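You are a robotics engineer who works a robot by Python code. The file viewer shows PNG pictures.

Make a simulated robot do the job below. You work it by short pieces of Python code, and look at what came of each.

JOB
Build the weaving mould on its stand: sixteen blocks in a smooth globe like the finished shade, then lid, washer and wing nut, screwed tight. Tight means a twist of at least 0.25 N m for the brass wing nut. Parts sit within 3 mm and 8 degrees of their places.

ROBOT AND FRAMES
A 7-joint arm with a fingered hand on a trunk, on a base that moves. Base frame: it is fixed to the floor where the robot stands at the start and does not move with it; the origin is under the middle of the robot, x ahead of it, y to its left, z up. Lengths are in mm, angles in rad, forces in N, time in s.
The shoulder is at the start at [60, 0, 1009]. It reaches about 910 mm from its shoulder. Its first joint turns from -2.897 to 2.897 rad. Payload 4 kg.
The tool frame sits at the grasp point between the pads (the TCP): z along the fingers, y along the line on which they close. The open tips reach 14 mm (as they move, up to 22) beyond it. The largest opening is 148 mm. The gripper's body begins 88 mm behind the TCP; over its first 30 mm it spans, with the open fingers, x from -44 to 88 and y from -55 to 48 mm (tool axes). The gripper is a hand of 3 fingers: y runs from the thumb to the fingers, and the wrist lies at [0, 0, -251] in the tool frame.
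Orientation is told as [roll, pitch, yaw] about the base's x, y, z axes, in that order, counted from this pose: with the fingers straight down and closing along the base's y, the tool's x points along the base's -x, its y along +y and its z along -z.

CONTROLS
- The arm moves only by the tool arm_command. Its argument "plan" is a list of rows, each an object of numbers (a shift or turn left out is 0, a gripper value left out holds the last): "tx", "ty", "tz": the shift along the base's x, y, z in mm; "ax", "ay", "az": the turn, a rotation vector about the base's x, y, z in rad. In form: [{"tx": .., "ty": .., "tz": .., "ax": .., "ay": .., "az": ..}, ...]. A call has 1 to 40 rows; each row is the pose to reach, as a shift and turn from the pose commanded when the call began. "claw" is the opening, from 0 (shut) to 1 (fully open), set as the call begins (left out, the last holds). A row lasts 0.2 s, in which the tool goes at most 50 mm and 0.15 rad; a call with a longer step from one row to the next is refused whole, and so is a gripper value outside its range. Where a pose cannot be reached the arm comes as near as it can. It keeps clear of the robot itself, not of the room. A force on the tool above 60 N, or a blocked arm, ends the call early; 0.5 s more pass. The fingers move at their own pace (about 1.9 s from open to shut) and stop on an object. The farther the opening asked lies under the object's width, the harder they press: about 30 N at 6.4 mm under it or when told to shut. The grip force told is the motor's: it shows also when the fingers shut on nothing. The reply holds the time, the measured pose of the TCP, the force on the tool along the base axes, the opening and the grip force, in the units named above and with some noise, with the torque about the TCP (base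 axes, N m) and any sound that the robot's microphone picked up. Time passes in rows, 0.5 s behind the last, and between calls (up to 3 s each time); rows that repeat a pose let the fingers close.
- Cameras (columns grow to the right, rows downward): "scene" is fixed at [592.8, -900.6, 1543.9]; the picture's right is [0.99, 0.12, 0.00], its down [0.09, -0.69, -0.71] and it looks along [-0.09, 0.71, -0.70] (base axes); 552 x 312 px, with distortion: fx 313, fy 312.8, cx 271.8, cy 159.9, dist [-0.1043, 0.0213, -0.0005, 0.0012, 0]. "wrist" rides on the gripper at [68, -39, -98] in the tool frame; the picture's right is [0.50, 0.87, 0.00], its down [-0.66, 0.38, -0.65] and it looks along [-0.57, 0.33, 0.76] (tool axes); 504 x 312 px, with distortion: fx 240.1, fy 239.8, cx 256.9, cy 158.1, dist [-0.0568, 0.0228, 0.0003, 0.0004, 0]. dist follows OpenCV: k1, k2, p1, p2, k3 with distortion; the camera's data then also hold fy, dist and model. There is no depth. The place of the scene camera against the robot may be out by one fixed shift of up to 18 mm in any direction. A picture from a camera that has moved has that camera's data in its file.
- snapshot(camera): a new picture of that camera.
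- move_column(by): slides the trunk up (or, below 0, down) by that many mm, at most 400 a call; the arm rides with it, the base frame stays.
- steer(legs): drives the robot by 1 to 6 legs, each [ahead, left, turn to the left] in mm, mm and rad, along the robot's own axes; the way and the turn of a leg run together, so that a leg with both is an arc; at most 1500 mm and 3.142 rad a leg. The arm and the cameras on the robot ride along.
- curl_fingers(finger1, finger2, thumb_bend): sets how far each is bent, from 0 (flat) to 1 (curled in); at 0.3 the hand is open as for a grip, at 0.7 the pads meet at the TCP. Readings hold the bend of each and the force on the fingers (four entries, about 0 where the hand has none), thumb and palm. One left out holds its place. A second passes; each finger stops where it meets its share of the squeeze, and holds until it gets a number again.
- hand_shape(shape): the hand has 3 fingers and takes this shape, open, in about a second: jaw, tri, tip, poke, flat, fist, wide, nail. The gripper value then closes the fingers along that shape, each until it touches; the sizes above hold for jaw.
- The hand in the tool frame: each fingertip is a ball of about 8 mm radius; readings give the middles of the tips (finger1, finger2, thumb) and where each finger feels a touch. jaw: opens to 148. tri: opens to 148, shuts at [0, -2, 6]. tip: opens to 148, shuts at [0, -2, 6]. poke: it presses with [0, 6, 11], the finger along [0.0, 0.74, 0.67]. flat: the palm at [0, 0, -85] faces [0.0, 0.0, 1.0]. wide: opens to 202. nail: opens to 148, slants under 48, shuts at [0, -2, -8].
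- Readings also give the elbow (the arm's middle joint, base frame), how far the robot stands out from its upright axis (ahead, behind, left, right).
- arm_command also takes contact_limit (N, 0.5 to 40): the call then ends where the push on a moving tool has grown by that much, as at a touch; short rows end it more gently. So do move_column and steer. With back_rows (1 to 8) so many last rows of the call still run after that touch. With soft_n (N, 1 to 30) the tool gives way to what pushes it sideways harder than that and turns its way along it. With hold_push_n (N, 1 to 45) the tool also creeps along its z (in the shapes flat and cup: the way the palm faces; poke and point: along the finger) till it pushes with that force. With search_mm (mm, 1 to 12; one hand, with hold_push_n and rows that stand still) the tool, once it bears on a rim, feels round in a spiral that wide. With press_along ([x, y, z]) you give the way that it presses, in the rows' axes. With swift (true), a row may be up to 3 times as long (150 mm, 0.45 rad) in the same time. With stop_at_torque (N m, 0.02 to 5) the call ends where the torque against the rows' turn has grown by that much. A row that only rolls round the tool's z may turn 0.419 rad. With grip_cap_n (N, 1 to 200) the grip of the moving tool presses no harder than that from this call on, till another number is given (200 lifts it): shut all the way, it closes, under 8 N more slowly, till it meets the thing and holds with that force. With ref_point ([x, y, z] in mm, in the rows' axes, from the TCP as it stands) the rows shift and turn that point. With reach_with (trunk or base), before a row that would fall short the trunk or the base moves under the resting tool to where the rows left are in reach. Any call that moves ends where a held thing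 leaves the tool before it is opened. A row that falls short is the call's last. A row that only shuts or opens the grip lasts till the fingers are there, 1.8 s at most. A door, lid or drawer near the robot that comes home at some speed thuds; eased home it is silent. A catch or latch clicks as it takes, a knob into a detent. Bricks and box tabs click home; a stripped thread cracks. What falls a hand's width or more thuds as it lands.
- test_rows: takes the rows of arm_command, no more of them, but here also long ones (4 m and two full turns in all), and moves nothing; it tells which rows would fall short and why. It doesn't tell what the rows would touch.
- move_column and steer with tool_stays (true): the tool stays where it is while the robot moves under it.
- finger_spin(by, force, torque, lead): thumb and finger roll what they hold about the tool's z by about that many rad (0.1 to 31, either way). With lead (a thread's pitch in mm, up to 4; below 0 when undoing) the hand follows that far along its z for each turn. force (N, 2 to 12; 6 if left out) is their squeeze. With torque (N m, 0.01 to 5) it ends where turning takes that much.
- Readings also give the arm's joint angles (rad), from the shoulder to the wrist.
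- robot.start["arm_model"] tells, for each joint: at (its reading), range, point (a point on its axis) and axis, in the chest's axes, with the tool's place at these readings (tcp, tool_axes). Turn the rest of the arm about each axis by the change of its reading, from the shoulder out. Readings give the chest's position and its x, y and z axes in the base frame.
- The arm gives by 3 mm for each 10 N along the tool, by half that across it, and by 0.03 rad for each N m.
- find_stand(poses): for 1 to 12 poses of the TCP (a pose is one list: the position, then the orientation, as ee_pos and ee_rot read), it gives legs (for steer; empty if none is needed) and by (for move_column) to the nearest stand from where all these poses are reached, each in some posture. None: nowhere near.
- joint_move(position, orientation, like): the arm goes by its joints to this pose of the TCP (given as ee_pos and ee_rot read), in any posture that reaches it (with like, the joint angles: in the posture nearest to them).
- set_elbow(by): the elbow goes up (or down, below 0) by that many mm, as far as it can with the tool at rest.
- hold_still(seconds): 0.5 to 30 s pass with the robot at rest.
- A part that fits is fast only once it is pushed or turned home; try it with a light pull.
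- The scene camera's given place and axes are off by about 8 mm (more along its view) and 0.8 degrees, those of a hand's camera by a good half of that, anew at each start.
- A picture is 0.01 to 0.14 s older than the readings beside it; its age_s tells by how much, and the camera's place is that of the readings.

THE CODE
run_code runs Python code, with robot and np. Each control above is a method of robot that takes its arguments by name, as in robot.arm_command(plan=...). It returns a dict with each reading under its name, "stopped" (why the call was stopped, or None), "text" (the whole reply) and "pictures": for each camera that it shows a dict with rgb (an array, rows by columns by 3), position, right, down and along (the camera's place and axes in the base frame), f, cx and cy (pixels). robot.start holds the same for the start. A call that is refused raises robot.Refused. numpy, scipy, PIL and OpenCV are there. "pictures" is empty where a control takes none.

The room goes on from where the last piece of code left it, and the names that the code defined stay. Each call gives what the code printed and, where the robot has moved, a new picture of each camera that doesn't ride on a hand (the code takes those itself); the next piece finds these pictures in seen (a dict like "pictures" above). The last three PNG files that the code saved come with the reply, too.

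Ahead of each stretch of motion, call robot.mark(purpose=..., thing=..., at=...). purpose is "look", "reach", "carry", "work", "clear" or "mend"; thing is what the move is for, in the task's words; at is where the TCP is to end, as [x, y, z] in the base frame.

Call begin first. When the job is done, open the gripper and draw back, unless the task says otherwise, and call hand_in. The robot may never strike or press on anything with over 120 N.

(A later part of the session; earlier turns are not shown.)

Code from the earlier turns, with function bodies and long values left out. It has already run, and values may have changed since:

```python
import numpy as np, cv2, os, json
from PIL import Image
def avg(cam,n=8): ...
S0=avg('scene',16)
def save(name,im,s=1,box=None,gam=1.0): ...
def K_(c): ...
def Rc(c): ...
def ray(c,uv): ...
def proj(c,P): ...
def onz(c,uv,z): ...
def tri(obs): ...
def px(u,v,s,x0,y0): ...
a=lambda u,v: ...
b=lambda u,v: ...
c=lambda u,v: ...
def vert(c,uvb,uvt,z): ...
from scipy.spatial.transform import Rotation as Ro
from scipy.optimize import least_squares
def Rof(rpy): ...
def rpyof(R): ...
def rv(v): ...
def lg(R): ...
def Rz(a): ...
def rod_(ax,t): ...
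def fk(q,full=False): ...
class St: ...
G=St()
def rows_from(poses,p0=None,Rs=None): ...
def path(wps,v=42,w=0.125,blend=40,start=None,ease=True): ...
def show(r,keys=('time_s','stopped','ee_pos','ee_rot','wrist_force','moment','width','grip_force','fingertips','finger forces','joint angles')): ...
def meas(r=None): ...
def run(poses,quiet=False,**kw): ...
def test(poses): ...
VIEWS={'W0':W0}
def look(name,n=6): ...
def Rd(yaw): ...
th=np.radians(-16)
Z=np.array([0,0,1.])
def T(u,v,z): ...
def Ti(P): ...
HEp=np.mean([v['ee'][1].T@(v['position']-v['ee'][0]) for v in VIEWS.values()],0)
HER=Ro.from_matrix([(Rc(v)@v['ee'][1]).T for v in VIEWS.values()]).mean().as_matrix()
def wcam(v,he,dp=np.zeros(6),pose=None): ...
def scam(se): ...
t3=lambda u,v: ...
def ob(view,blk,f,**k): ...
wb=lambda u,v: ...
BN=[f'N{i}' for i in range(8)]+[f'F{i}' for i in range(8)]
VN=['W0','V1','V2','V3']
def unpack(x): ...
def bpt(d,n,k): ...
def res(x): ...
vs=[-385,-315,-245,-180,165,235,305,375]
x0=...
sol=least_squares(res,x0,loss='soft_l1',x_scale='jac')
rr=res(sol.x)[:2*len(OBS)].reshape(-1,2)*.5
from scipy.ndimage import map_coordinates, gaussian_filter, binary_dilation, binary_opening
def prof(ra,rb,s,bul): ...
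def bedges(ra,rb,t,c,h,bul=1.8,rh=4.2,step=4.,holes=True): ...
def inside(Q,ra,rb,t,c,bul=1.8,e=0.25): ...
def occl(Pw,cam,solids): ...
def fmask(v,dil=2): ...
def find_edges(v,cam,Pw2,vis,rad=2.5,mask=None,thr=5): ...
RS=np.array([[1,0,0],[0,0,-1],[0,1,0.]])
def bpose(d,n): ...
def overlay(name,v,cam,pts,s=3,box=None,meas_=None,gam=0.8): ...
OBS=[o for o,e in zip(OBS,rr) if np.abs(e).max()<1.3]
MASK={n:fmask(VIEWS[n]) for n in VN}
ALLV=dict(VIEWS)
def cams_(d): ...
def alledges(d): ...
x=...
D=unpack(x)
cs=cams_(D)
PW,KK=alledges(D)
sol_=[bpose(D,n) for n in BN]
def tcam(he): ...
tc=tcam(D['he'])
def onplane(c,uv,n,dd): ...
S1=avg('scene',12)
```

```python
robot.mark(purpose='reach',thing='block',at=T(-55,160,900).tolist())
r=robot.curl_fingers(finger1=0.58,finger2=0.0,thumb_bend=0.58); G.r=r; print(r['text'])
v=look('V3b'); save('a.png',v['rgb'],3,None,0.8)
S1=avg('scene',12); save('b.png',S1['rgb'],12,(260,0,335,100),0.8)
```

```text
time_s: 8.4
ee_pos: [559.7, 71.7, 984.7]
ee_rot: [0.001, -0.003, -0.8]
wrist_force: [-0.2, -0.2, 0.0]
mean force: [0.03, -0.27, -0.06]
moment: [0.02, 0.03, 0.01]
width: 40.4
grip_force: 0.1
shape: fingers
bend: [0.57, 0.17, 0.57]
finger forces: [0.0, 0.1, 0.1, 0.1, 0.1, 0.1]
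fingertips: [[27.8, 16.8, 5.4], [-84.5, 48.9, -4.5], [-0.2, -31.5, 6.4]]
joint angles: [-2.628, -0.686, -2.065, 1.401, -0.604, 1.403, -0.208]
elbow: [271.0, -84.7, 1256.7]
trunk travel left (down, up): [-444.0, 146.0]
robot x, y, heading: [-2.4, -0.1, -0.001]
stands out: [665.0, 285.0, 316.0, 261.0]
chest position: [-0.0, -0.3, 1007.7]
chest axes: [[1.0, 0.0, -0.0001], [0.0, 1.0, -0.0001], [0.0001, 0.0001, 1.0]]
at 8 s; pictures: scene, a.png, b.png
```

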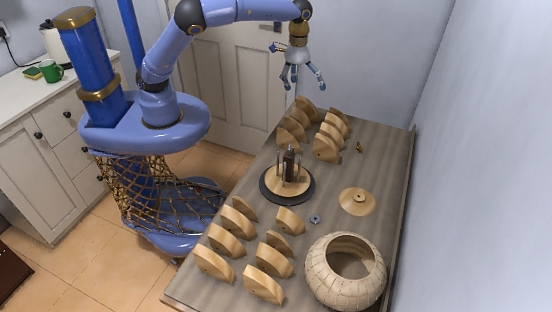

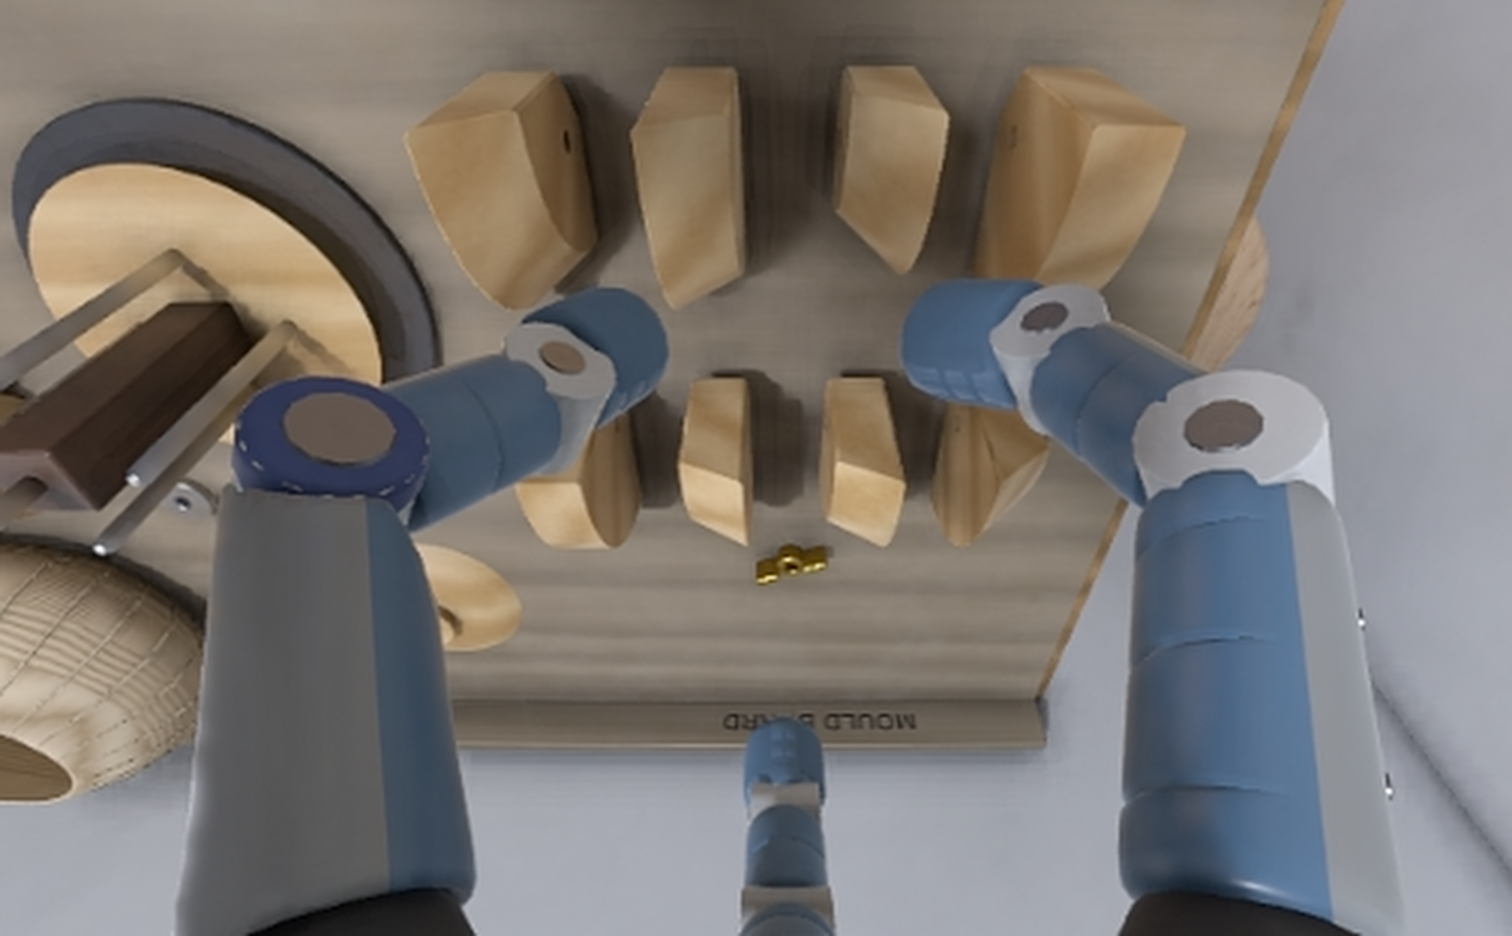

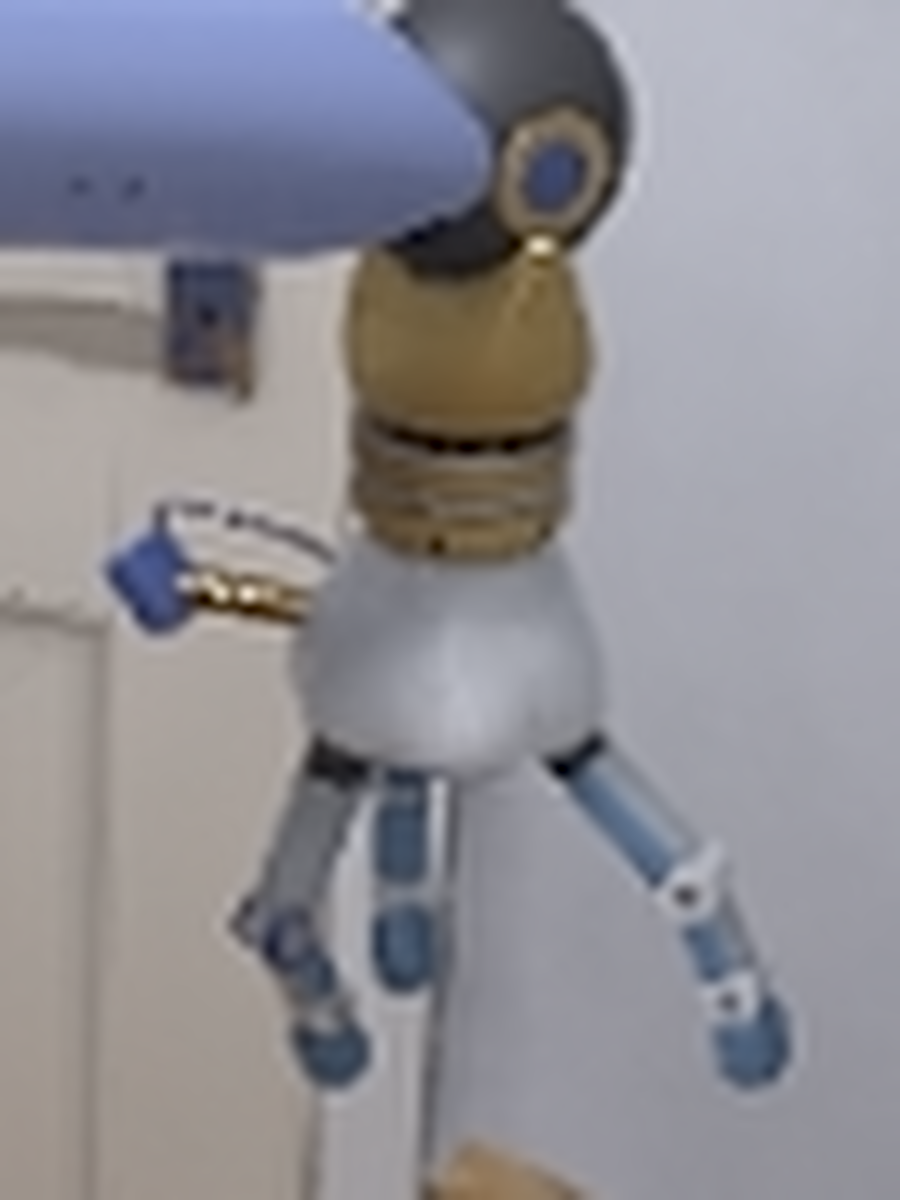

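```python
r=robot.hold_still(seconds=0.8); G.r=r; show(r,('time_s','ee_pos','ee_rot','bend','fingertips','width'))
v=look('V3c'); S1=avg('scene',12); save('b.png',S1['rgb'],12,(260,0,335,100),0.8)
```

```text
time_s=9.2; ee_pos=[559.7, 71.7, 984.7]; ee_rot=[0.001, -0.003, -0.8]; bend=[0.57, 0.0, 0.57]; fingertips=[[27.8, 16.8, 5.4], [-97.4, 57.0, -13.3], [-0.2, -31.5, 6.4]]; width=40.2
at 9 s; pictures: scene, b.png
```

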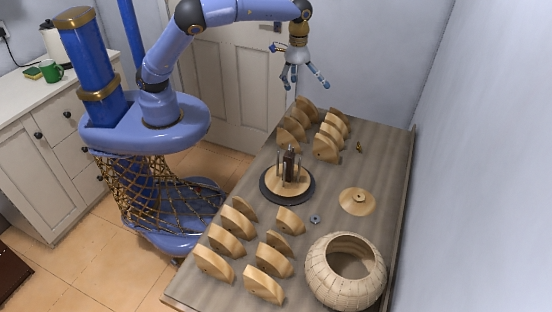

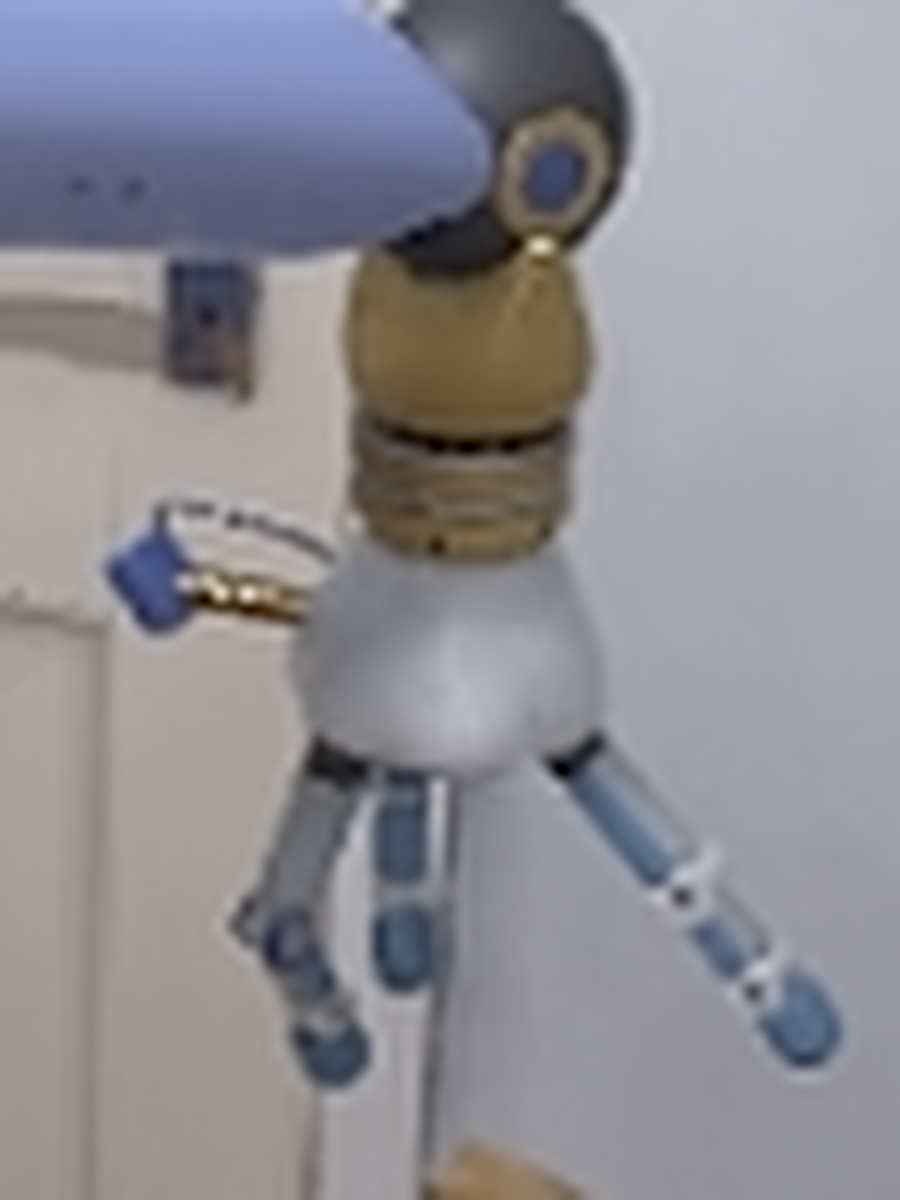

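```python
for n in ('V3','V3b','V3c'): print(VIEWS[n]['position'],VIEWS[n]['ee'][0],VIEWS[n]['along']*1000)
for nm,er,nn,pts in (('f1',np.array([.866,.5,0]),np.array([.5,-.866,0]),[(1223,425),(1044,317)]),('th',np.array([0,-1.,0]),np.array([1.,0,0]),[(340,427),(561,357)])):
    P=onplane(tc,[t3(*q) for q in pts],nn,9); print(nm,np.c_[P@er,P[:,2]].round(1).tolist())
FD=[np.array([.866,.5,0]),np.array([-.866,.5,0]),np.array([0,-1.,0])]
def fjoints(r,thumb):
    a3=np.radians(np.interp(r,[8,32.5,37,82],[-75,-49,-44,13]) if not thumb else np.interp(r,[8,31.5,38,82],[-50,-27,-21,13]))
    tip=np.array([r,6.]); dj=tip-21*np.array([np.sin(a3),np.cos(a3)]); b0=np.array([38.5,-87.7]); l1,l2=51,33
    d=dj-b0; L=min(np.linalg.norm(d),l1+l2-.01); a=np.arctan2(d[0],d[1])+np.arccos((l1*l1+L*L-l2*l2)/(2*l1*L))
    return b0,b0+l1*np.array([np.sin(a),np.cos(a)]),dj,tip
for r_ in (30,37,82): print(r_,np.array(fjoints(r_,0)).round(1).tolist(),np.array(fjoints(r_,1)).round(1).tolist())
def hand_spheres(rs):
    S=[];names=[]
    for i,r_ in enumerate(rs):
        J=fjoints(r_,i==2); rad=[10.5,10,8.7,8]
        for k in range(3):
            for s in np.linspace(0,1,7)[1:]:
                q=J[k]+(J[k+1]-J[k])*s; S.append(np.r_[FD[i]*q[0]+[0,0,q[1]],rad[k]+(rad[k+1]-rad[k])*s]); names.append(f'f{i}')
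    for i in range(3):
        for z,rr_,ra in ((-100,28,21),(-120,22,24)): S.append(np.r_[FD[i]*rr_+[0,0,z],ra]); names.append('palm')
    for z in range(-140,-240,-15): S.append([0,0,z,36]); names.append('neck')
    S.append([0,0,-251,48]); names.append('wrist')
    for rr_,z,ra in ((88,-108,21),(65,-112,10),(85,-130,10)): S.append(np.r_[-FD[1]*rr_+[0,0,z],ra]); names.append('cam')
    return np.array(S,float),np.array(names)
TH=27.6; CH=20.; HH=24.3; ZT=758.3
RAD={1:(74.3,98.),2:(98.,98.),3:(98.,84.2),4:(84.2,58.)}
KIND=dict(N0=(2,0),N1=(1,1),N2=(3,-1),N3=(4,1),N4=(1,-1),N5=(3,1),N6=(4,-1),N7=(2,0),F0=(2,0),F1=(1,1),F2=(4,1),F3=(4,-1),F4=(2,0),F5=(3,-1),F6=(3,-1),F7=(1,-1))
BP={n:D['B'][n][:3].copy() for n in BN}; BP['F7']=2*BP['F6']-BP['F5']
for n in BN: BP[n][2]=np.radians(-16.2)
def table_pose(n,up=None):
    L,u_=KIND[n]; up=u_ if up is None else up; up=up or 1
    x,y,yw=BP[n]; uu=Rz(yw)[:,0]; vv=Rz(yw)[:,1]
    R=np.c_[uu,Z,-vv] if up<0 else np.c_[Z,uu,vv]
    return np.array([x,y,ZT])-R[:,2]*TH/2,R
def sdf_block(Q,L):
    ra,rb=RAD[L]; x,y,z=Q[...,0],Q[...,1],Q[...,2]; k=(rb-ra)/TH
    ds=np.stack([-x,-y,-z,z-TH,(CH-x-y)/1.414,(np.hypot(np.maximum(x,0),np.maximum(y,0))-ra-k*z-0.5)/np.hypot(1,k),np.hypot(np.maximum(x,0),np.maximum(y,0))-max(ra,rb)-(1.5 if L==2 else 0)],-1)
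    if L==2: ds[...,5]-=1.5
    m=ds.max(-1); e=np.sqrt(np.maximum(np.maximum(ds[...,2],ds[...,3]),0)**2+np.maximum(np.maximum(np.maximum(ds[...,0],ds[...,1]),ds[...,6]),0)**2)
    return np.where(m>0,np.maximum(m,e),m)
def grasp(c,beta,theta,r2=None,low=1):
    """tool pose in the block frame; finger `low` is the single one, under the block"""
    be,te=np.radians(beta),np.radians(theta); e=np.array([np.cos(be),np.sin(be),0])
    zt_=-(np.cos(te)*e+np.sin(te)*Z); d2=np.sin(te)*e-np.cos(te)*Z; span=(TH+16)/np.cos(te)
    r2=span/1.5 if r2 is None else r2
    A=np.c_[FD[low],[0,0,1.],np.cross(FD[low],[0,0,1.])]; Bm=np.c_[d2,zt_,np.cross(d2,zt_)]; R=Bm@np.linalg.inv(A); u_,_,v_=np.linalg.svd(R); R=u_@v_
    p=np.array([c[0],c[1],-8.])-r2*d2-6*zt_
    rs=[2*(span-r2)]*3; rs[low]=r2
    return p,R,rs
ONT=set(BN)
def clear(p,R,rs,skip=(),extra=None):
    S,nm=hand_spheres(rs); W=S[:,:3]@R.T+p; out=[]
    for n in ONT:
        if n in skip: continue
        o,Rb=table_pose(n); d=sdf_block((W-o)@Rb,KIND[n][0])-S[:,3]; j=d.argmin(); out.append((round(d[j],1),n,nm[j]))
    d=W[:,2]-ZT-S[:,3]; out.append((round(d.min(),1),'table',nm[d.argmin()]))
    return [(float(a_),b_,str(c_)) for a_,b_,c_ in sorted(out)[:3]]
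for te in (0,8,13,18):
    pg,Rg,rs=grasp((42,54),90,te); o,Rb=table_pose('N4'); p=o+Rb@pg; R=Rb@Rg
    print(te,p,rpyof(R),np.round(rs,1),clear(p,R,[35]*3),[(pg+Rg@(FD[i]*rs[i]+[0,0,6])).round(1).tolist() for i in range(3)])
```

```text
[ 482.1   94.5 1081.7] [559.6  71.8 984.7] [ 631.4 -179.8 -754.4]
[ 482.1   94.3 1081.6] [559.7  71.7 984.7] [ 632.2 -178.6 -754. ]
[ 482.1   94.3 1081.6] [559.7  71.7 984.7] [ 632.1 -178.6 -754. ]
f1 [[56.7, -40.0], [47.2, -8.4]]
th [[57.9, -39.8], [40.5, -12.4]]
30 [[38.5, -87.7], [54.1, -39.1], [46.5, -7.0], [30.0, 6.0]] [[38.5, -87.7], [57.6, -40.4], [40.0, -12.5], [30.0, 6.0]]
37 [[38.5, -87.7], [59.4, -41.2], [51.6, -9.1], [37.0, 6.0]] [[38.5, -87.7], [61.3, -42.1], [44.8, -13.5], [37.0, 6.0]]
82 [[38.5, -87.7], [68.1, -46.2], [77.3, -14.5], [82.0, 6.0]] [[38.5, -87.7], [68.1, -46.2], [77.3, -14.5], [82.0, 6.0]]
0 [549.22 -35.35 818.3 ] [0.   0.   0.76] [29.1 29.1 29.1] [(-2.4, 'N5', 'f1'), (3.0, 'N4', 'f0'), (41.8, 'F4', 'f2')] [[16.8, 54.0, 35.6], [42.0, 54.0, -8.0], [67.2, 54.0, 35.6]]
8 [548.99 -36.16 814.16] [ 0.07 -0.12  0.76] [29.4 29.4 29.4] [(2.8, 'N4', 'f0'), (3.6, 'N5', 'f1'), (39.5, 'table', 'f2')] [[16.6, 47.9, 35.6], [42.0, 54.0, -8.0], [67.4, 47.9, 35.6]]
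13 [548.85 -36.65 811.44] [ 0.11 -0.2   0.75] [29.8 29.8 29.8] [(2.5, 'N4', 'f0'), (7.3, 'N5', 'f1'), (35.4, 'table', 'f2')] [[16.2, 43.9, 35.6], [42.0, 54.0, -8.0], [67.8, 43.9, 35.6]]
18 [548.71 -37.14 808.56] [ 0.16 -0.27  0.74] [30.6 30.6 30.6] [(2.1, 'N4', 'f0'), (10.6, 'N5', 'f1'), (31.1, 'table', 'f2')] [[15.5, 39.8, 35.6], [42.0, 54.0, -8.0], [68.5, 39.8, 35.6]]
at 9 s; pictures: none, as the robot has not moved
```

```python
HE=D['he'].copy(); ST=D['st'].copy()
def place_pose(psi,z,rod=None):
    Rb=Rz(psi-np.pi/4); rod=ST[:2]+ST[3]*np.array([np.cos(psi),np.sin(psi)]) if rod is None else rod
    return np.r_[rod[:2],z]-Rb@[HH,HH,0],Rb
def comp(A,B): return A[0]+A[1]@B[0],A[1]@B[1]
def inv(A): return -A[1].T@A[0],A[1].T
def sh(A,d): return A[0]+np.array(d,float),A[1]
pg,Rg,rs=grasp((42,54),90,13); GR=(pg,Rg)
pk=comp(table_pose('N4'),GR); pre=sh(pk,[0,0,85])
pl=comp(place_pose(ST[2]+np.pi,906),GR)
print(np.degrees(np.linalg.norm(lg(pl[1]@pk[1].T))),pl[0],rpyof(pl[1]))
ps=path([pre]); print(test(ps))
robot.mark(purpose='reach',thing='bottom-layer block',at=pk[0].tolist())
r=run(ps,claw=0.4); print(G.p,rpyof(G.R))
v=look('p1'); v['cmd']=(G.p.copy(),G.R.copy())
cam=wcam(v,HE,pose=v['ee'])
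def solid(P,L): return (P[0],P[1],*RAD[L],TH,CH)
def visedges(P,L,cam,others=()):
    E_,K=bedges(*RAD[L],TH,CH,HH,bul=0.5 if L!=2 else 1.5); W=E_@P[1].T+P[0]
    return E_,W,K,~occl(W[:,0],cam,[solid(P,L)]+list(others))
pts=[]
for n in ('N4','N5','N6','F4'):
    E_,W,K,vis=visedges(table_pose(n),KIND[n][0],cam,[solid(table_pose(m),KIND[m][0]) for m in ONT]); pts.append(W[vis,0])
overlay('a.png',v,cam,np.concatenate(pts),3)
```

```text
148.47171441203037 [ 496.25 -196.35  928.42] [-1.14  1.    2.44]
every row is in reach
fingertips at the last pose, as now bent (base frame): [[518.0, -42.0, 887.0], [578.0, 67.0, 936.0], [571.0, -58.0, 887.0]]
time_s=12.4; stopped=None; ee_pos=[549.4, -36.2, 895.8]; ee_rot=[0.115, -0.197, 0.753]; wrist_force=[-0.3, -0.5, 0.9]; moment=[-0.02, -0.02, 0.0]; width=59.3; grip_force=0.0; fingertips=[[32.1, 19.1, 6.4], [-31.8, 19.1, 6.1], [-0.5, -38.3, 6.0]]; finger forces=[0.0, 0.0, 0.0, 0.0, 0.0, 0.0]; joint angles=[-2.112, -1.037, -1.709, 1.663, -0.881, 1.239, -1.826]
[548.85 -36.65 896.44] [ 0.11 -0.2   0.75]
at 12 s; pictures: scene, a.png
```

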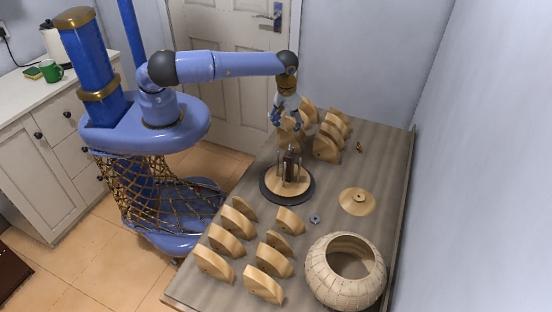

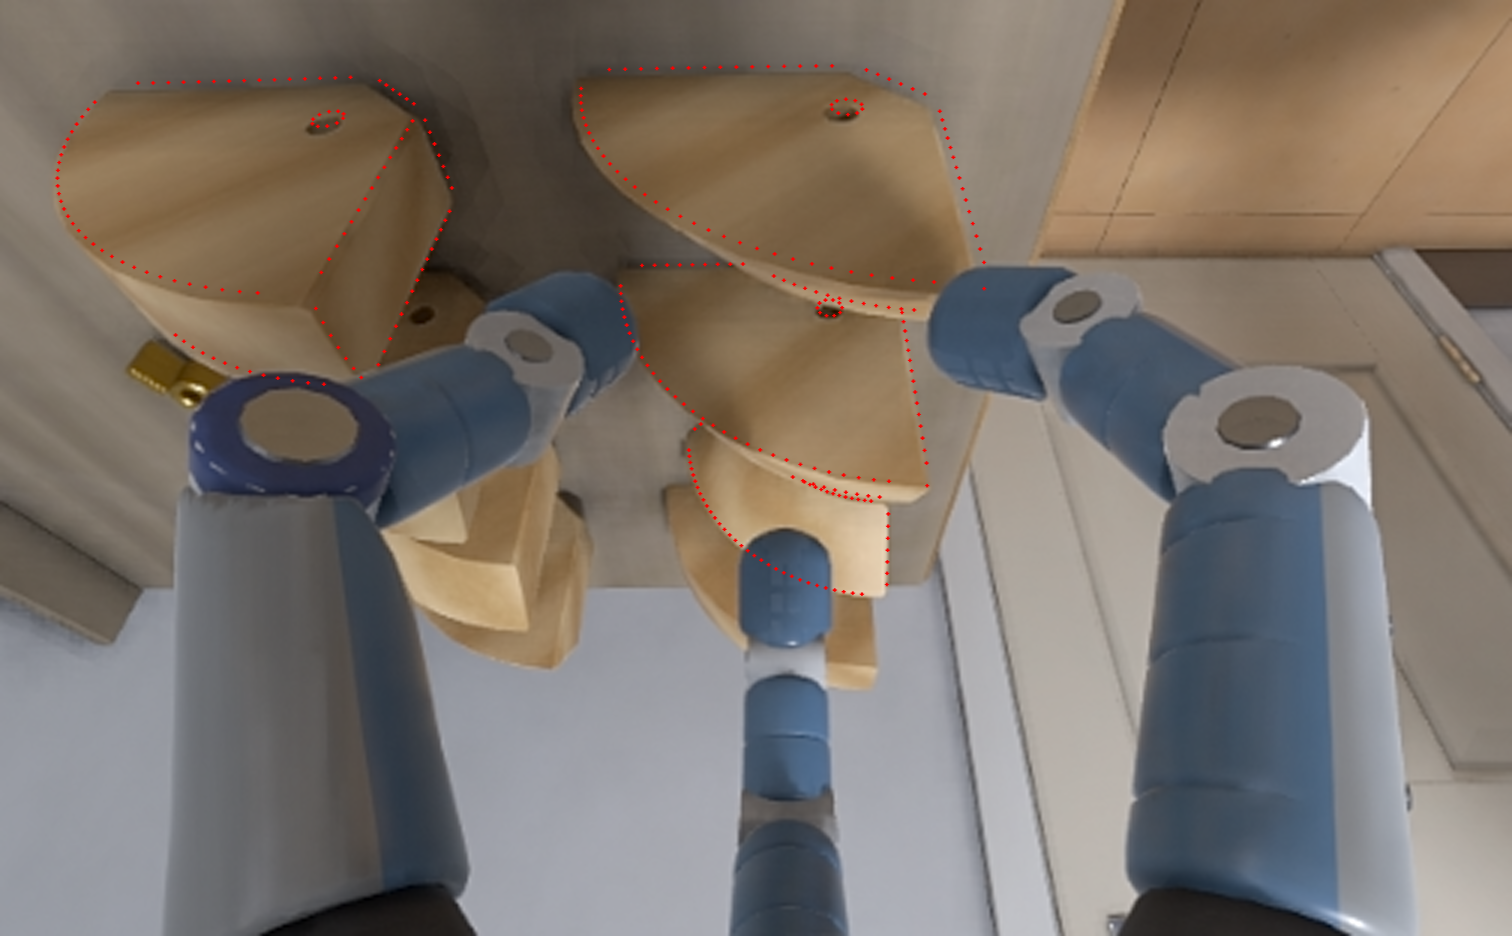

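```python
def campose_tool(v):
    Mr=Rc(v).T; u_,_,v_=np.linalg.svd(Mr); Mr=u_@v_; R=Mr@HER.T; return v['position']-R@HEp,R
M=dict(he=D['he'].copy(),se=D['se'].copy(),zt=np.array([ZT]),shape=np.array([TH,CH,HH,74.3,98,98,84.2,58,4.2,0.]),st=np.r_[D['st'],76.,3.3,4.])
for n in BN: M['b'+n]=BP[n].copy()
for n in ('W0','V1','V2','V3','p1'): M['v'+n]=np.zeros(6); VIEWS[n]['on']=list(BN); VIEWS[n]['mask']=fmask(VIEWS[n]); VIEWS[n]['stand']=True
S0['on']=list(BN); S0['mask']=None; S0['stand']=True
def m_rad(M,L): s=M['shape']; return s[2+L],s[3+L]
def m_pose(M,n):
    up=KIND[n][1] or 1; x,y,yw=M['b'+n]; uu=Rz(yw)[:,0]; vv=Rz(yw)[:,1]
    R=np.c_[uu,Z,-vv] if up<0 else np.c_[Z,uu,vv]
    return np.array([x,y,M['zt'][0]])-R[:,2]*M['shape'][0]/2,R
def m_cam(M,n):
    if n=='S': return scam(M['se'])
    v=VIEWS[n]; a_=v['ee']; b_=campose_tool(v)
    return wcam(v,M['he'],M['v'+n],pose=((a_[0]+b_[0])/2,rv(lg(a_[1]@b_[1].T)/2)@b_[1]))
def stand_edges(st,cam,yaw=None):
    cx,cy,yw,rr,zr,hw,zp,zs,zpl,Rpl,rrod,rst=st; yw=yw if yaw is None else yaw; o=np.array([cx,cy,0]); P=[];K=[]
    def seg(A,B,n,k):
        s=(np.arange(n)+.5)/n; P.append(np.stack([A+(B-A)*s[:,None],A+(B-A)*(s[:,None]+1e-3)],1)); K.extend([k]*n)
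    a_=np.arange(60)*np.pi/30; f=lambda a_:o+np.c_[Rpl*np.cos(a_),Rpl*np.sin(a_),zpl+0*a_]; P.append(np.stack([f(a_),f(a_+1e-3)],1)); K.extend(['plate']*60)
    cs=[o+Rz(yw+i*np.pi/2)@[hw,hw,0] for i in range(4)]
    for i in range(4):
        seg(cs[i]+Z*zp,cs[(i+1)%4]+Z*zp,6,'ptop'); seg(cs[i]+Z*zpl,cs[(i+1)%4]+Z*zpl,5,'pbot'); seg(cs[i]+Z*(zpl+3),cs[i]+Z*(zp-2),18,'pver')
    for i in range(5):
        q=o+(Rz(yw+i*np.pi/2)@[rr,0,0] if i<4 else 0); d=(q-cam['position'])*[1,1,0]; d/=np.linalg.norm(d); s_=np.cross(Z,d)
        for sg in (-1,1):
            if i<4: seg(q+sg*rrod*s_+Z*(zpl+4),q+sg*rrod*s_+Z*(zr-4),18,f'rod{i}')
            else: seg(q+sg*rst*s_+Z*(zp+5),q+sg*rst*s_+Z*(zs-3),8,'stud')
    return np.concatenate(P),np.array(K)
def stand_occl(Pw,cam,st,yaw=None):
    cx,cy,yw,rr,zr,hw,zp,zs,zpl,Rpl,rrod,rst=st; yw=yw if yaw is None else yaw
    d=cam['position']-Pw; L=np.linalg.norm(d,axis=1,keepdims=True); d=d/L; s=np.r_[np.arange(1.5,200,1.5)]
    Q=((Pw[:,None]+d[:,None]*s[None,:,None])-[cx,cy,0])@Rz(yw); x,y,z=Q[...,0],Q[...,1],Q[...,2]
    m=(np.abs(x)<hw-.2)&(np.abs(y)<hw-.2)&(z<zp-.2)
    m|=(np.hypot(np.maximum(np.abs(x),np.abs(y))-rr,np.minimum(np.abs(x),np.abs(y)))<rrod+1)&(z<zr)&(s>9)
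    m|=(np.hypot(x,y)<rst+1)&(z<zs)&(s>9)
    return m.any(1)
def m_edges(M,n,cam):
    v=S0 if n=='S' else VIEWS[n]; s=M['shape']; E_={L:bedges(*m_rad(M,L),s[0],s[1],s[2],bul=0.5 if L!=2 else 1.,rh=s[8],step=5) for L in (1,2,3,4)}; P=[];K=[]
    for b_ in v['on']:
        o,R=m_pose(M,b_); e,k=E_[KIND[b_][0]]; P.append(e@R.T+o); K.append(k)
    if v['stand']: e,k=stand_edges(M['st'],cam); P.append(e); K.append(k)
    return np.concatenate(P),np.concatenate(K)
def m_vis(M,n,cam,PW):
    v=S0 if n=='S' else VIEWS[n]
    vis=~occl(PW[:,0],cam,[(*m_pose(M,b_),*m_rad(M,KIND[b_][0]),M['shape'][0],M['shape'][1]) for b_ in v['on']])
    return vis&~stand_occl(PW[:,0],cam,M['st'])
def bundle(M,names,keys,rads,extra=None,sp=0.8,sr=0.002):
    sz=[len(M[k]) for k in keys]; ix=np.r_[0,np.cumsum(sz)]
    def un(x): N=dict(M); N.update({k:x[ix[i]:ix[i+1]] for i,k in enumerate(keys)}); return N
    x=np.concatenate([M[k] for k in keys])
    for rad in rads:
        N=un(x); E={}
        for n in names:
            v=S0 if n=='S' else VIEWS[n]; cam=m_cam(N,n); PW,K=m_edges(N,n,cam); vis=m_vis(N,n,cam,PW)
            if n in('S','W0'): vis&=(K!='hole')&~np.char.startswith(K,'rod')&(K!='stud')
            E[n]=find_edges(v,cam,PW,vis,rad if n.startswith('p') else min(rad,1.5),v['mask'])
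        def rview(N,n):
            e=E[n]; cam=m_cam(N,n); r=((proj(cam,m_edges(N,n,cam)[0][e[0],0])-e[1])*e[2]).sum(1)*e[3]/0.3
            return np.sign(r)*np.sqrt(np.log1p(r*r))*0.5
        def f(x):
            N=un(x); out=[rview(N,n) for n in names]
            for v_,n,k,uv in OBS:
                if n=='st' and v_ in names and k[0] in 'rs': out.append((proj(m_cam(N,v_),bpt({'st':N['st'][:9]},n,k))[0]-uv)/0.7)
            out+=[N['he'][:3]/3,N['he'][3:]/0.006,N['se'][:3]/10,N['se'][3:]/0.01,N['shape'][9:],(N['st'][9:]-[76,3.3,4])/1]+[N['v'+n]/[sp,sp,sp,sr,sr,sr] for n in names if n!='S']+[[(N['b'+b_][2]+0.283)/0.01] for b_ in BN]
            if extra: out+=extra(N)
            return np.concatenate(out)
        s_=least_squares(f,x,x_scale='jac',max_nfev=6); x=s_.x
    return un(x)
import time; t0=time.time()
names=['S','W0','V1','V2','V3','p1']
M=bundle(M,['p1'],['vp1'],(4,2.5),sp=3,sr=0.01); print(M['vp1'])
M=bundle(M,names,[k for k in M],(2,1.3))
print(time.time()-t0)
def mprint(M):
    for k in M:
        if k[0]=='b': print(k,Ti(np.r_[M[k][:2],0])[:2],np.degrees(M[k][2]).round(1),end='; ')
        elif k in('he','se') or k[0]=='v': print(k,M[k][:3],M[k][3:]*1000)
        else: print(k,M[k])
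mprint(M)
for n in names[1:]:
    v=VIEWS[n]; a_=v['ee']; b_=campose_tool(v); m_=(a_[0]+b_[0])/2+M['v'+n][:3]; print(n,'ee',a_[0]-m_,'cam',b_[0]-m_,'cmd',v['cmd'][0]-m_,'rot ee-cam',1000*lg(a_[1]@b_[1].T),'ee-cmd',1000*lg(a_[1]@v['cmd'][1].T))
for f_,n in (('a.png','p1'),('b.png','V2')):
    cam=m_cam(M,n); PW,K=m_edges(M,n,cam); overlay(f_,VIEWS[n],cam,PW[m_vis(M,n,cam,PW),0],3)
```

```text
[-1.62 -2.89 -1.1   0.01 -0.   -0.  ]
50.26963925361633
he [ 1.72 -1.17  0.02] [ 0.42 -1.31 12.52]
se [ -0.01 -12.71   3.92] [  9.41 -10.74  -0.71]
zt [759.11]
shape [28.   20.07 24.34 74.56 98.21 98.15 84.16 58.21  4.21 -0.  ]
st [ 564.6  -207.62   -0.28   35.99  894.02   14.51  894.74  937.73  784.29   75.99    3.97    3.98]
bN0 [ -98.72 -375.83] -16.4; bN1 [ -98.66 -307.75] -16.2; bN2 [ -98.32 -239.72] -16.3; bN3 [ -98.23 -171.95] -16.2; bN4 [-97.87 168.39] -16.0; bN5 [-97.16 236.77] -16.5; bN6 [-97.12 304.74] -15.9; bN7 [-97.22 373.1 ] -15.9; bF0 [  41.44 -376.28] -16.3; bF1 [  41.56 -308.04] -16.5; bF2 [  41.17 -240.08] -16.2; bF3 [  41.67 -172.07] -16.3; bF4 [ 42.21 167.34] -15.6; bF5 [ 42.56 236.1 ] -16.1; bF6 [ 42.76 304.15] -15.8; bF7 [ 43.56 372.7 ] -15.9; vW0 [ 0.45 -0.2   1.22] [ 0.71 -0.45 -0.14]
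vV1 [ 0.24  0.11 -0.57] [-0.15  1.24  0.91]
vV2 [-0.87  0.32 -0.13] [-0.41 -0.69 -0.51]
vV3 [ 0.39 -0.16 -0.21] [-0.3   0.63 -1.24]
vp1 [-0.2   0.01 -0.33] [ 0.54  0.6  -0.26]
W0 ee [-0.89  0.1  -1.49] cam [-0.01  0.29 -0.95] cmd [ 0.11 -1.5   0.11] rot ee-cam [-1.25  2.68 -0.13] ee-cmd [-1.  2.  1.]
V1 ee [-0.24  0.08  0.77] cam [-0.24 -0.3   0.38] cmd [-0.64  0.38  1.07] rot ee-cam [-1.62 -0.61  1.35] ee-cmd [-0.02 -1.41  1.85]
V2 ee [ 0.81 -0.43 -0.25] cam [ 0.94 -0.21  0.5 ] cmd [-0.69 -1.43 -0.15] rot ee-cam [ 0.71 -1.74 -0.46] ee-cmd [-2.9  -4.2   2.85]
V3 ee [ 0.05 -0.18  0.66] cam [-0.82  0.49 -0.25] cmd [ 0.4  -0.57  0.96] rot ee-cam [-0.15 -0.42 -0.75] ee-cmd [-1.46 -2.81  2.85]
p1 ee [ 0.65 -0.83 -0.08] cam [-0.25  0.82  0.75] cmd [ 0.1  -1.28  0.56] rot ee-cam [-0.17 -1.83 -0.57] ee-cmd [ 0.69 -0.63 -0.11]
at 12 s; pictures: a.png, b.png
```

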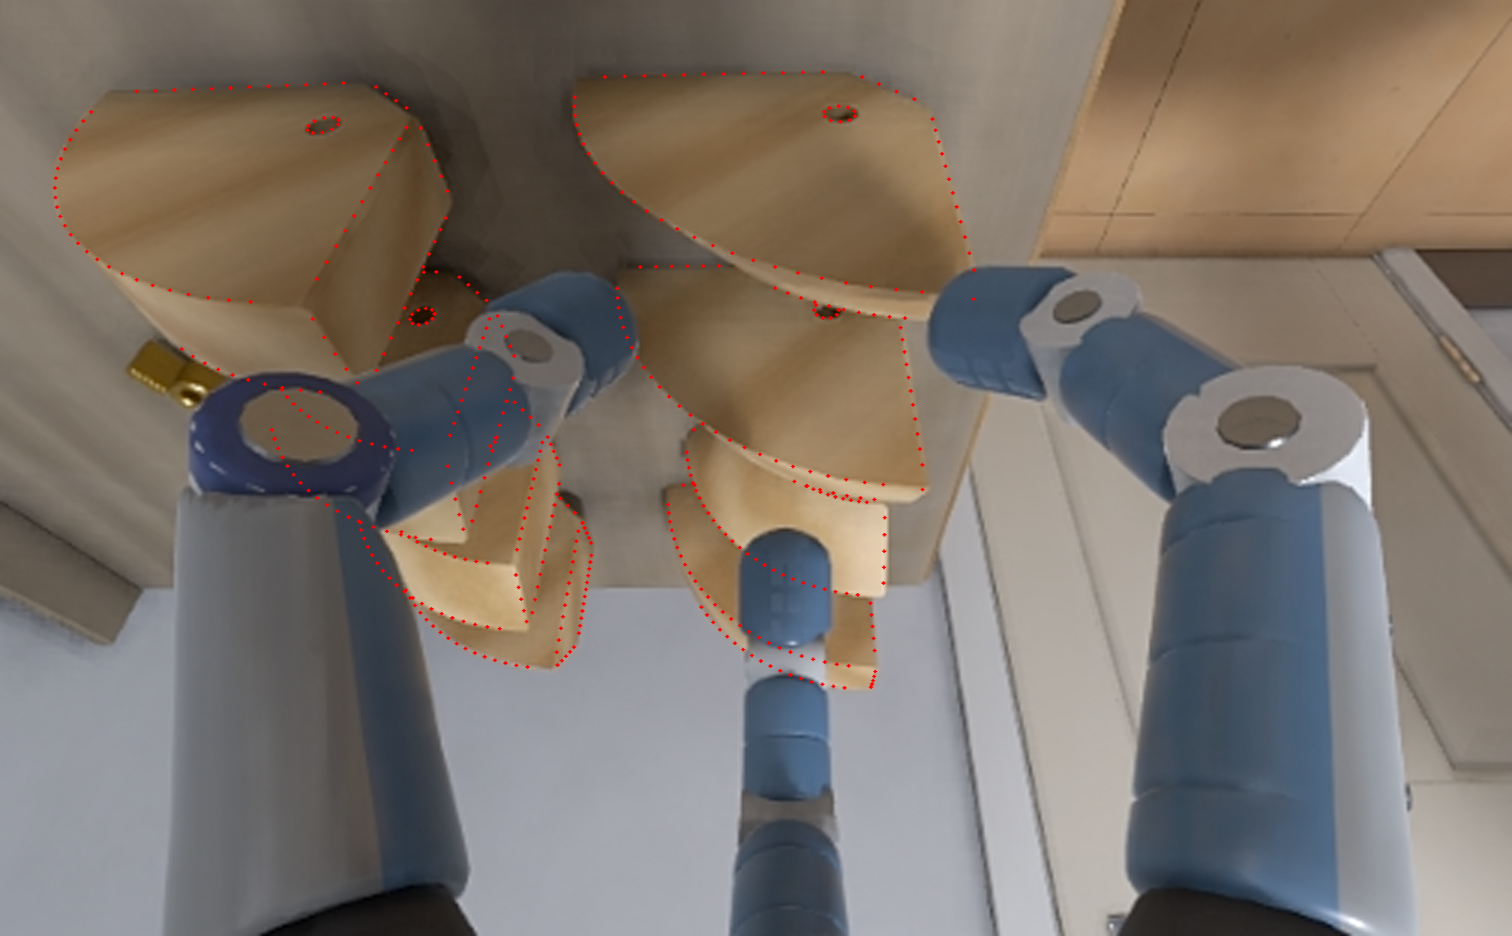

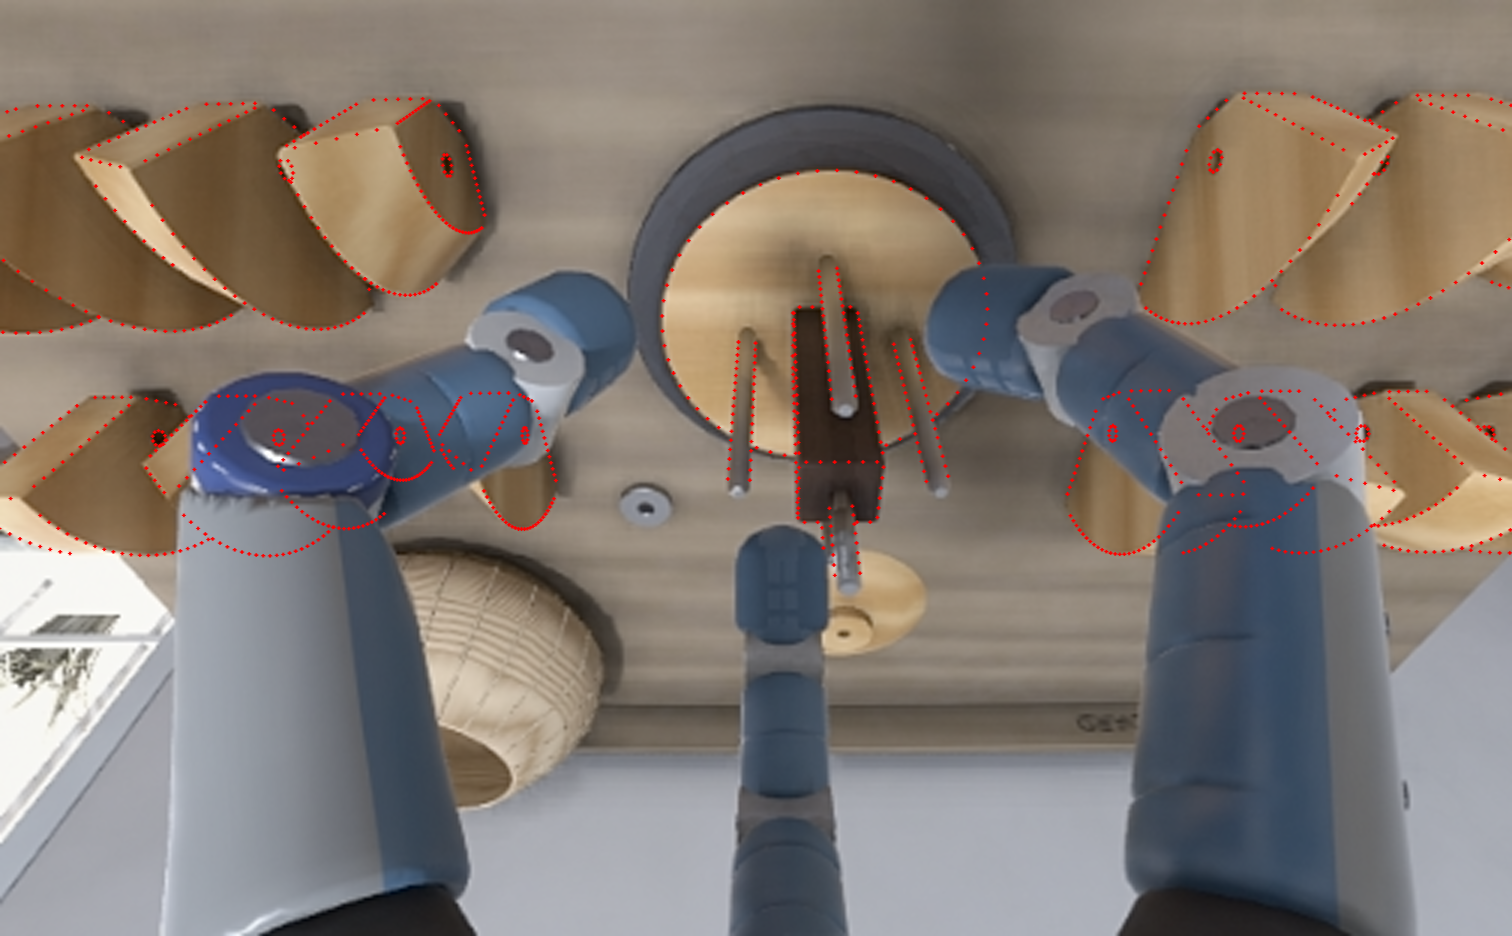

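```python
def adopt(M):
    global TH,CH,HH,ZT,HE,ST,RAD
    s=M['shape']; TH,CH,HH=s[:3]; ZT=M['zt'][0]; HE=M['he'].copy(); ST=M['st'].copy(); RAD={L:m_rad(M,L) for L in (1,2,3,4)}
    for n in BN: BP[n]=M['b'+n].copy()
adopt(M)
pg,Rg,rs=grasp((42,54),90,13); GR=(pg,Rg)
pk=sh(comp(table_pose('N4'),GR),[0.1,-0.8,0.3])
print(clear(*pk,[37.5]*3))
ps=path([pk],v=25)
r=run(ps,contact_limit=6)
v=look('g1'); save('a.png',v['rgb'],2,None,0.8)
if r['stopped'] is None:
    r=run([pk],claw=0.0,grip_cap_n=20); print(r['text'])
    v=look('g1c'); save('b.png',v['rgb'],3,None,0.8)
```

```text
[(4.3, 'N4', 'f0'), (5.5, 'N5', 'f1'), (35.3, 'table', 'f2')]
time_s=16.2; stopped=None; ee_pos=[548.6, -35.4, 811.7]; ee_rot=[0.118, -0.197, 0.751]; wrist_force=[-0.3, -1.0, 0.6]; moment=[-0.01, 0.03, 0.0]; width=59.3; grip_force=0.2; fingertips=[[32.1, 19.1, 6.4], [-31.8, 19.1, 6.1], [-0.5, -38.3, 6.0]]; finger forces=[0.0, 0.1, 0.1, 0.0, 0.0, 0.0]; joint angles=[-2.147, -1.129, -1.85, 1.728, -0.993, 1.08, -1.794]
time_s=17.5; stopped=None; ee_pos=[548.6, -35.5, 811.7]; ee_rot=[0.116, -0.199, 0.75]; wrist_force=[-0.2, 0.0, -0.2]; moment=[-0.04, 0.0, 0.01]; width=36.8; grip_force=19.9; fingertips=[[19.6, 10.2, 4.2], [-24.6, 13.7, 6.4], [-1.1, -22.2, 5.2]]; finger forces=[3.6, 7.4, 0.0, 0.0, 4.2, 0.0]; joint angles=[-2.147, -1.129, -1.85, 1.73, -0.993, 1.08, -1.794]
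time_s: 17.5
ee_pos: [548.6, -35.5, 811.7]
ee_rot: [0.116, -0.199, 0.75]
wrist_force: [-0.2, 0.0, -0.2]
mean force: [0.08, 0.15, 0.06]
moment: [-0.04, 0.0, 0.01]
width: 36.8
grip_force: 19.9
shape: jaw
bend: [0.63, 0.59, 0.61]
finger forces: [3.6, 7.4, 0.0, 0.0, 4.2, 0.0]
fingertips: [[19.6, 10.2, 4.2], [-24.6, 13.7, 6.4], [-1.1, -22.2, 5.2]]
touch: [[14.3, 12.8, 5.7], [-19.2, 11.5, 3.9], [-4.5, -18.9, 6.4]]
joint angles: [-2.147, -1.129, -1.85, 1.73, -0.993, 1.08, -1.794]
elbow: [255.2, -241.0, 1142.8]
joints allow a turn about the tool's z of: [5.236, -1.222]
trunk travel left (down, up): [-444.0, 146.0]
robot x, y, heading: [-2.4, -0.1, -0.001]
stands out: [600.0, 285.0, 316.0, 322.0]
chest position: [-0.0, -0.4, 1007.6]
chest axes: [[1.0, 0.0, -0.0001], [0.0, 1.0, 0.0], [0.0001, 0.0, 1.0]]
at 18 s; pictures: scene, a.png, b.png
```

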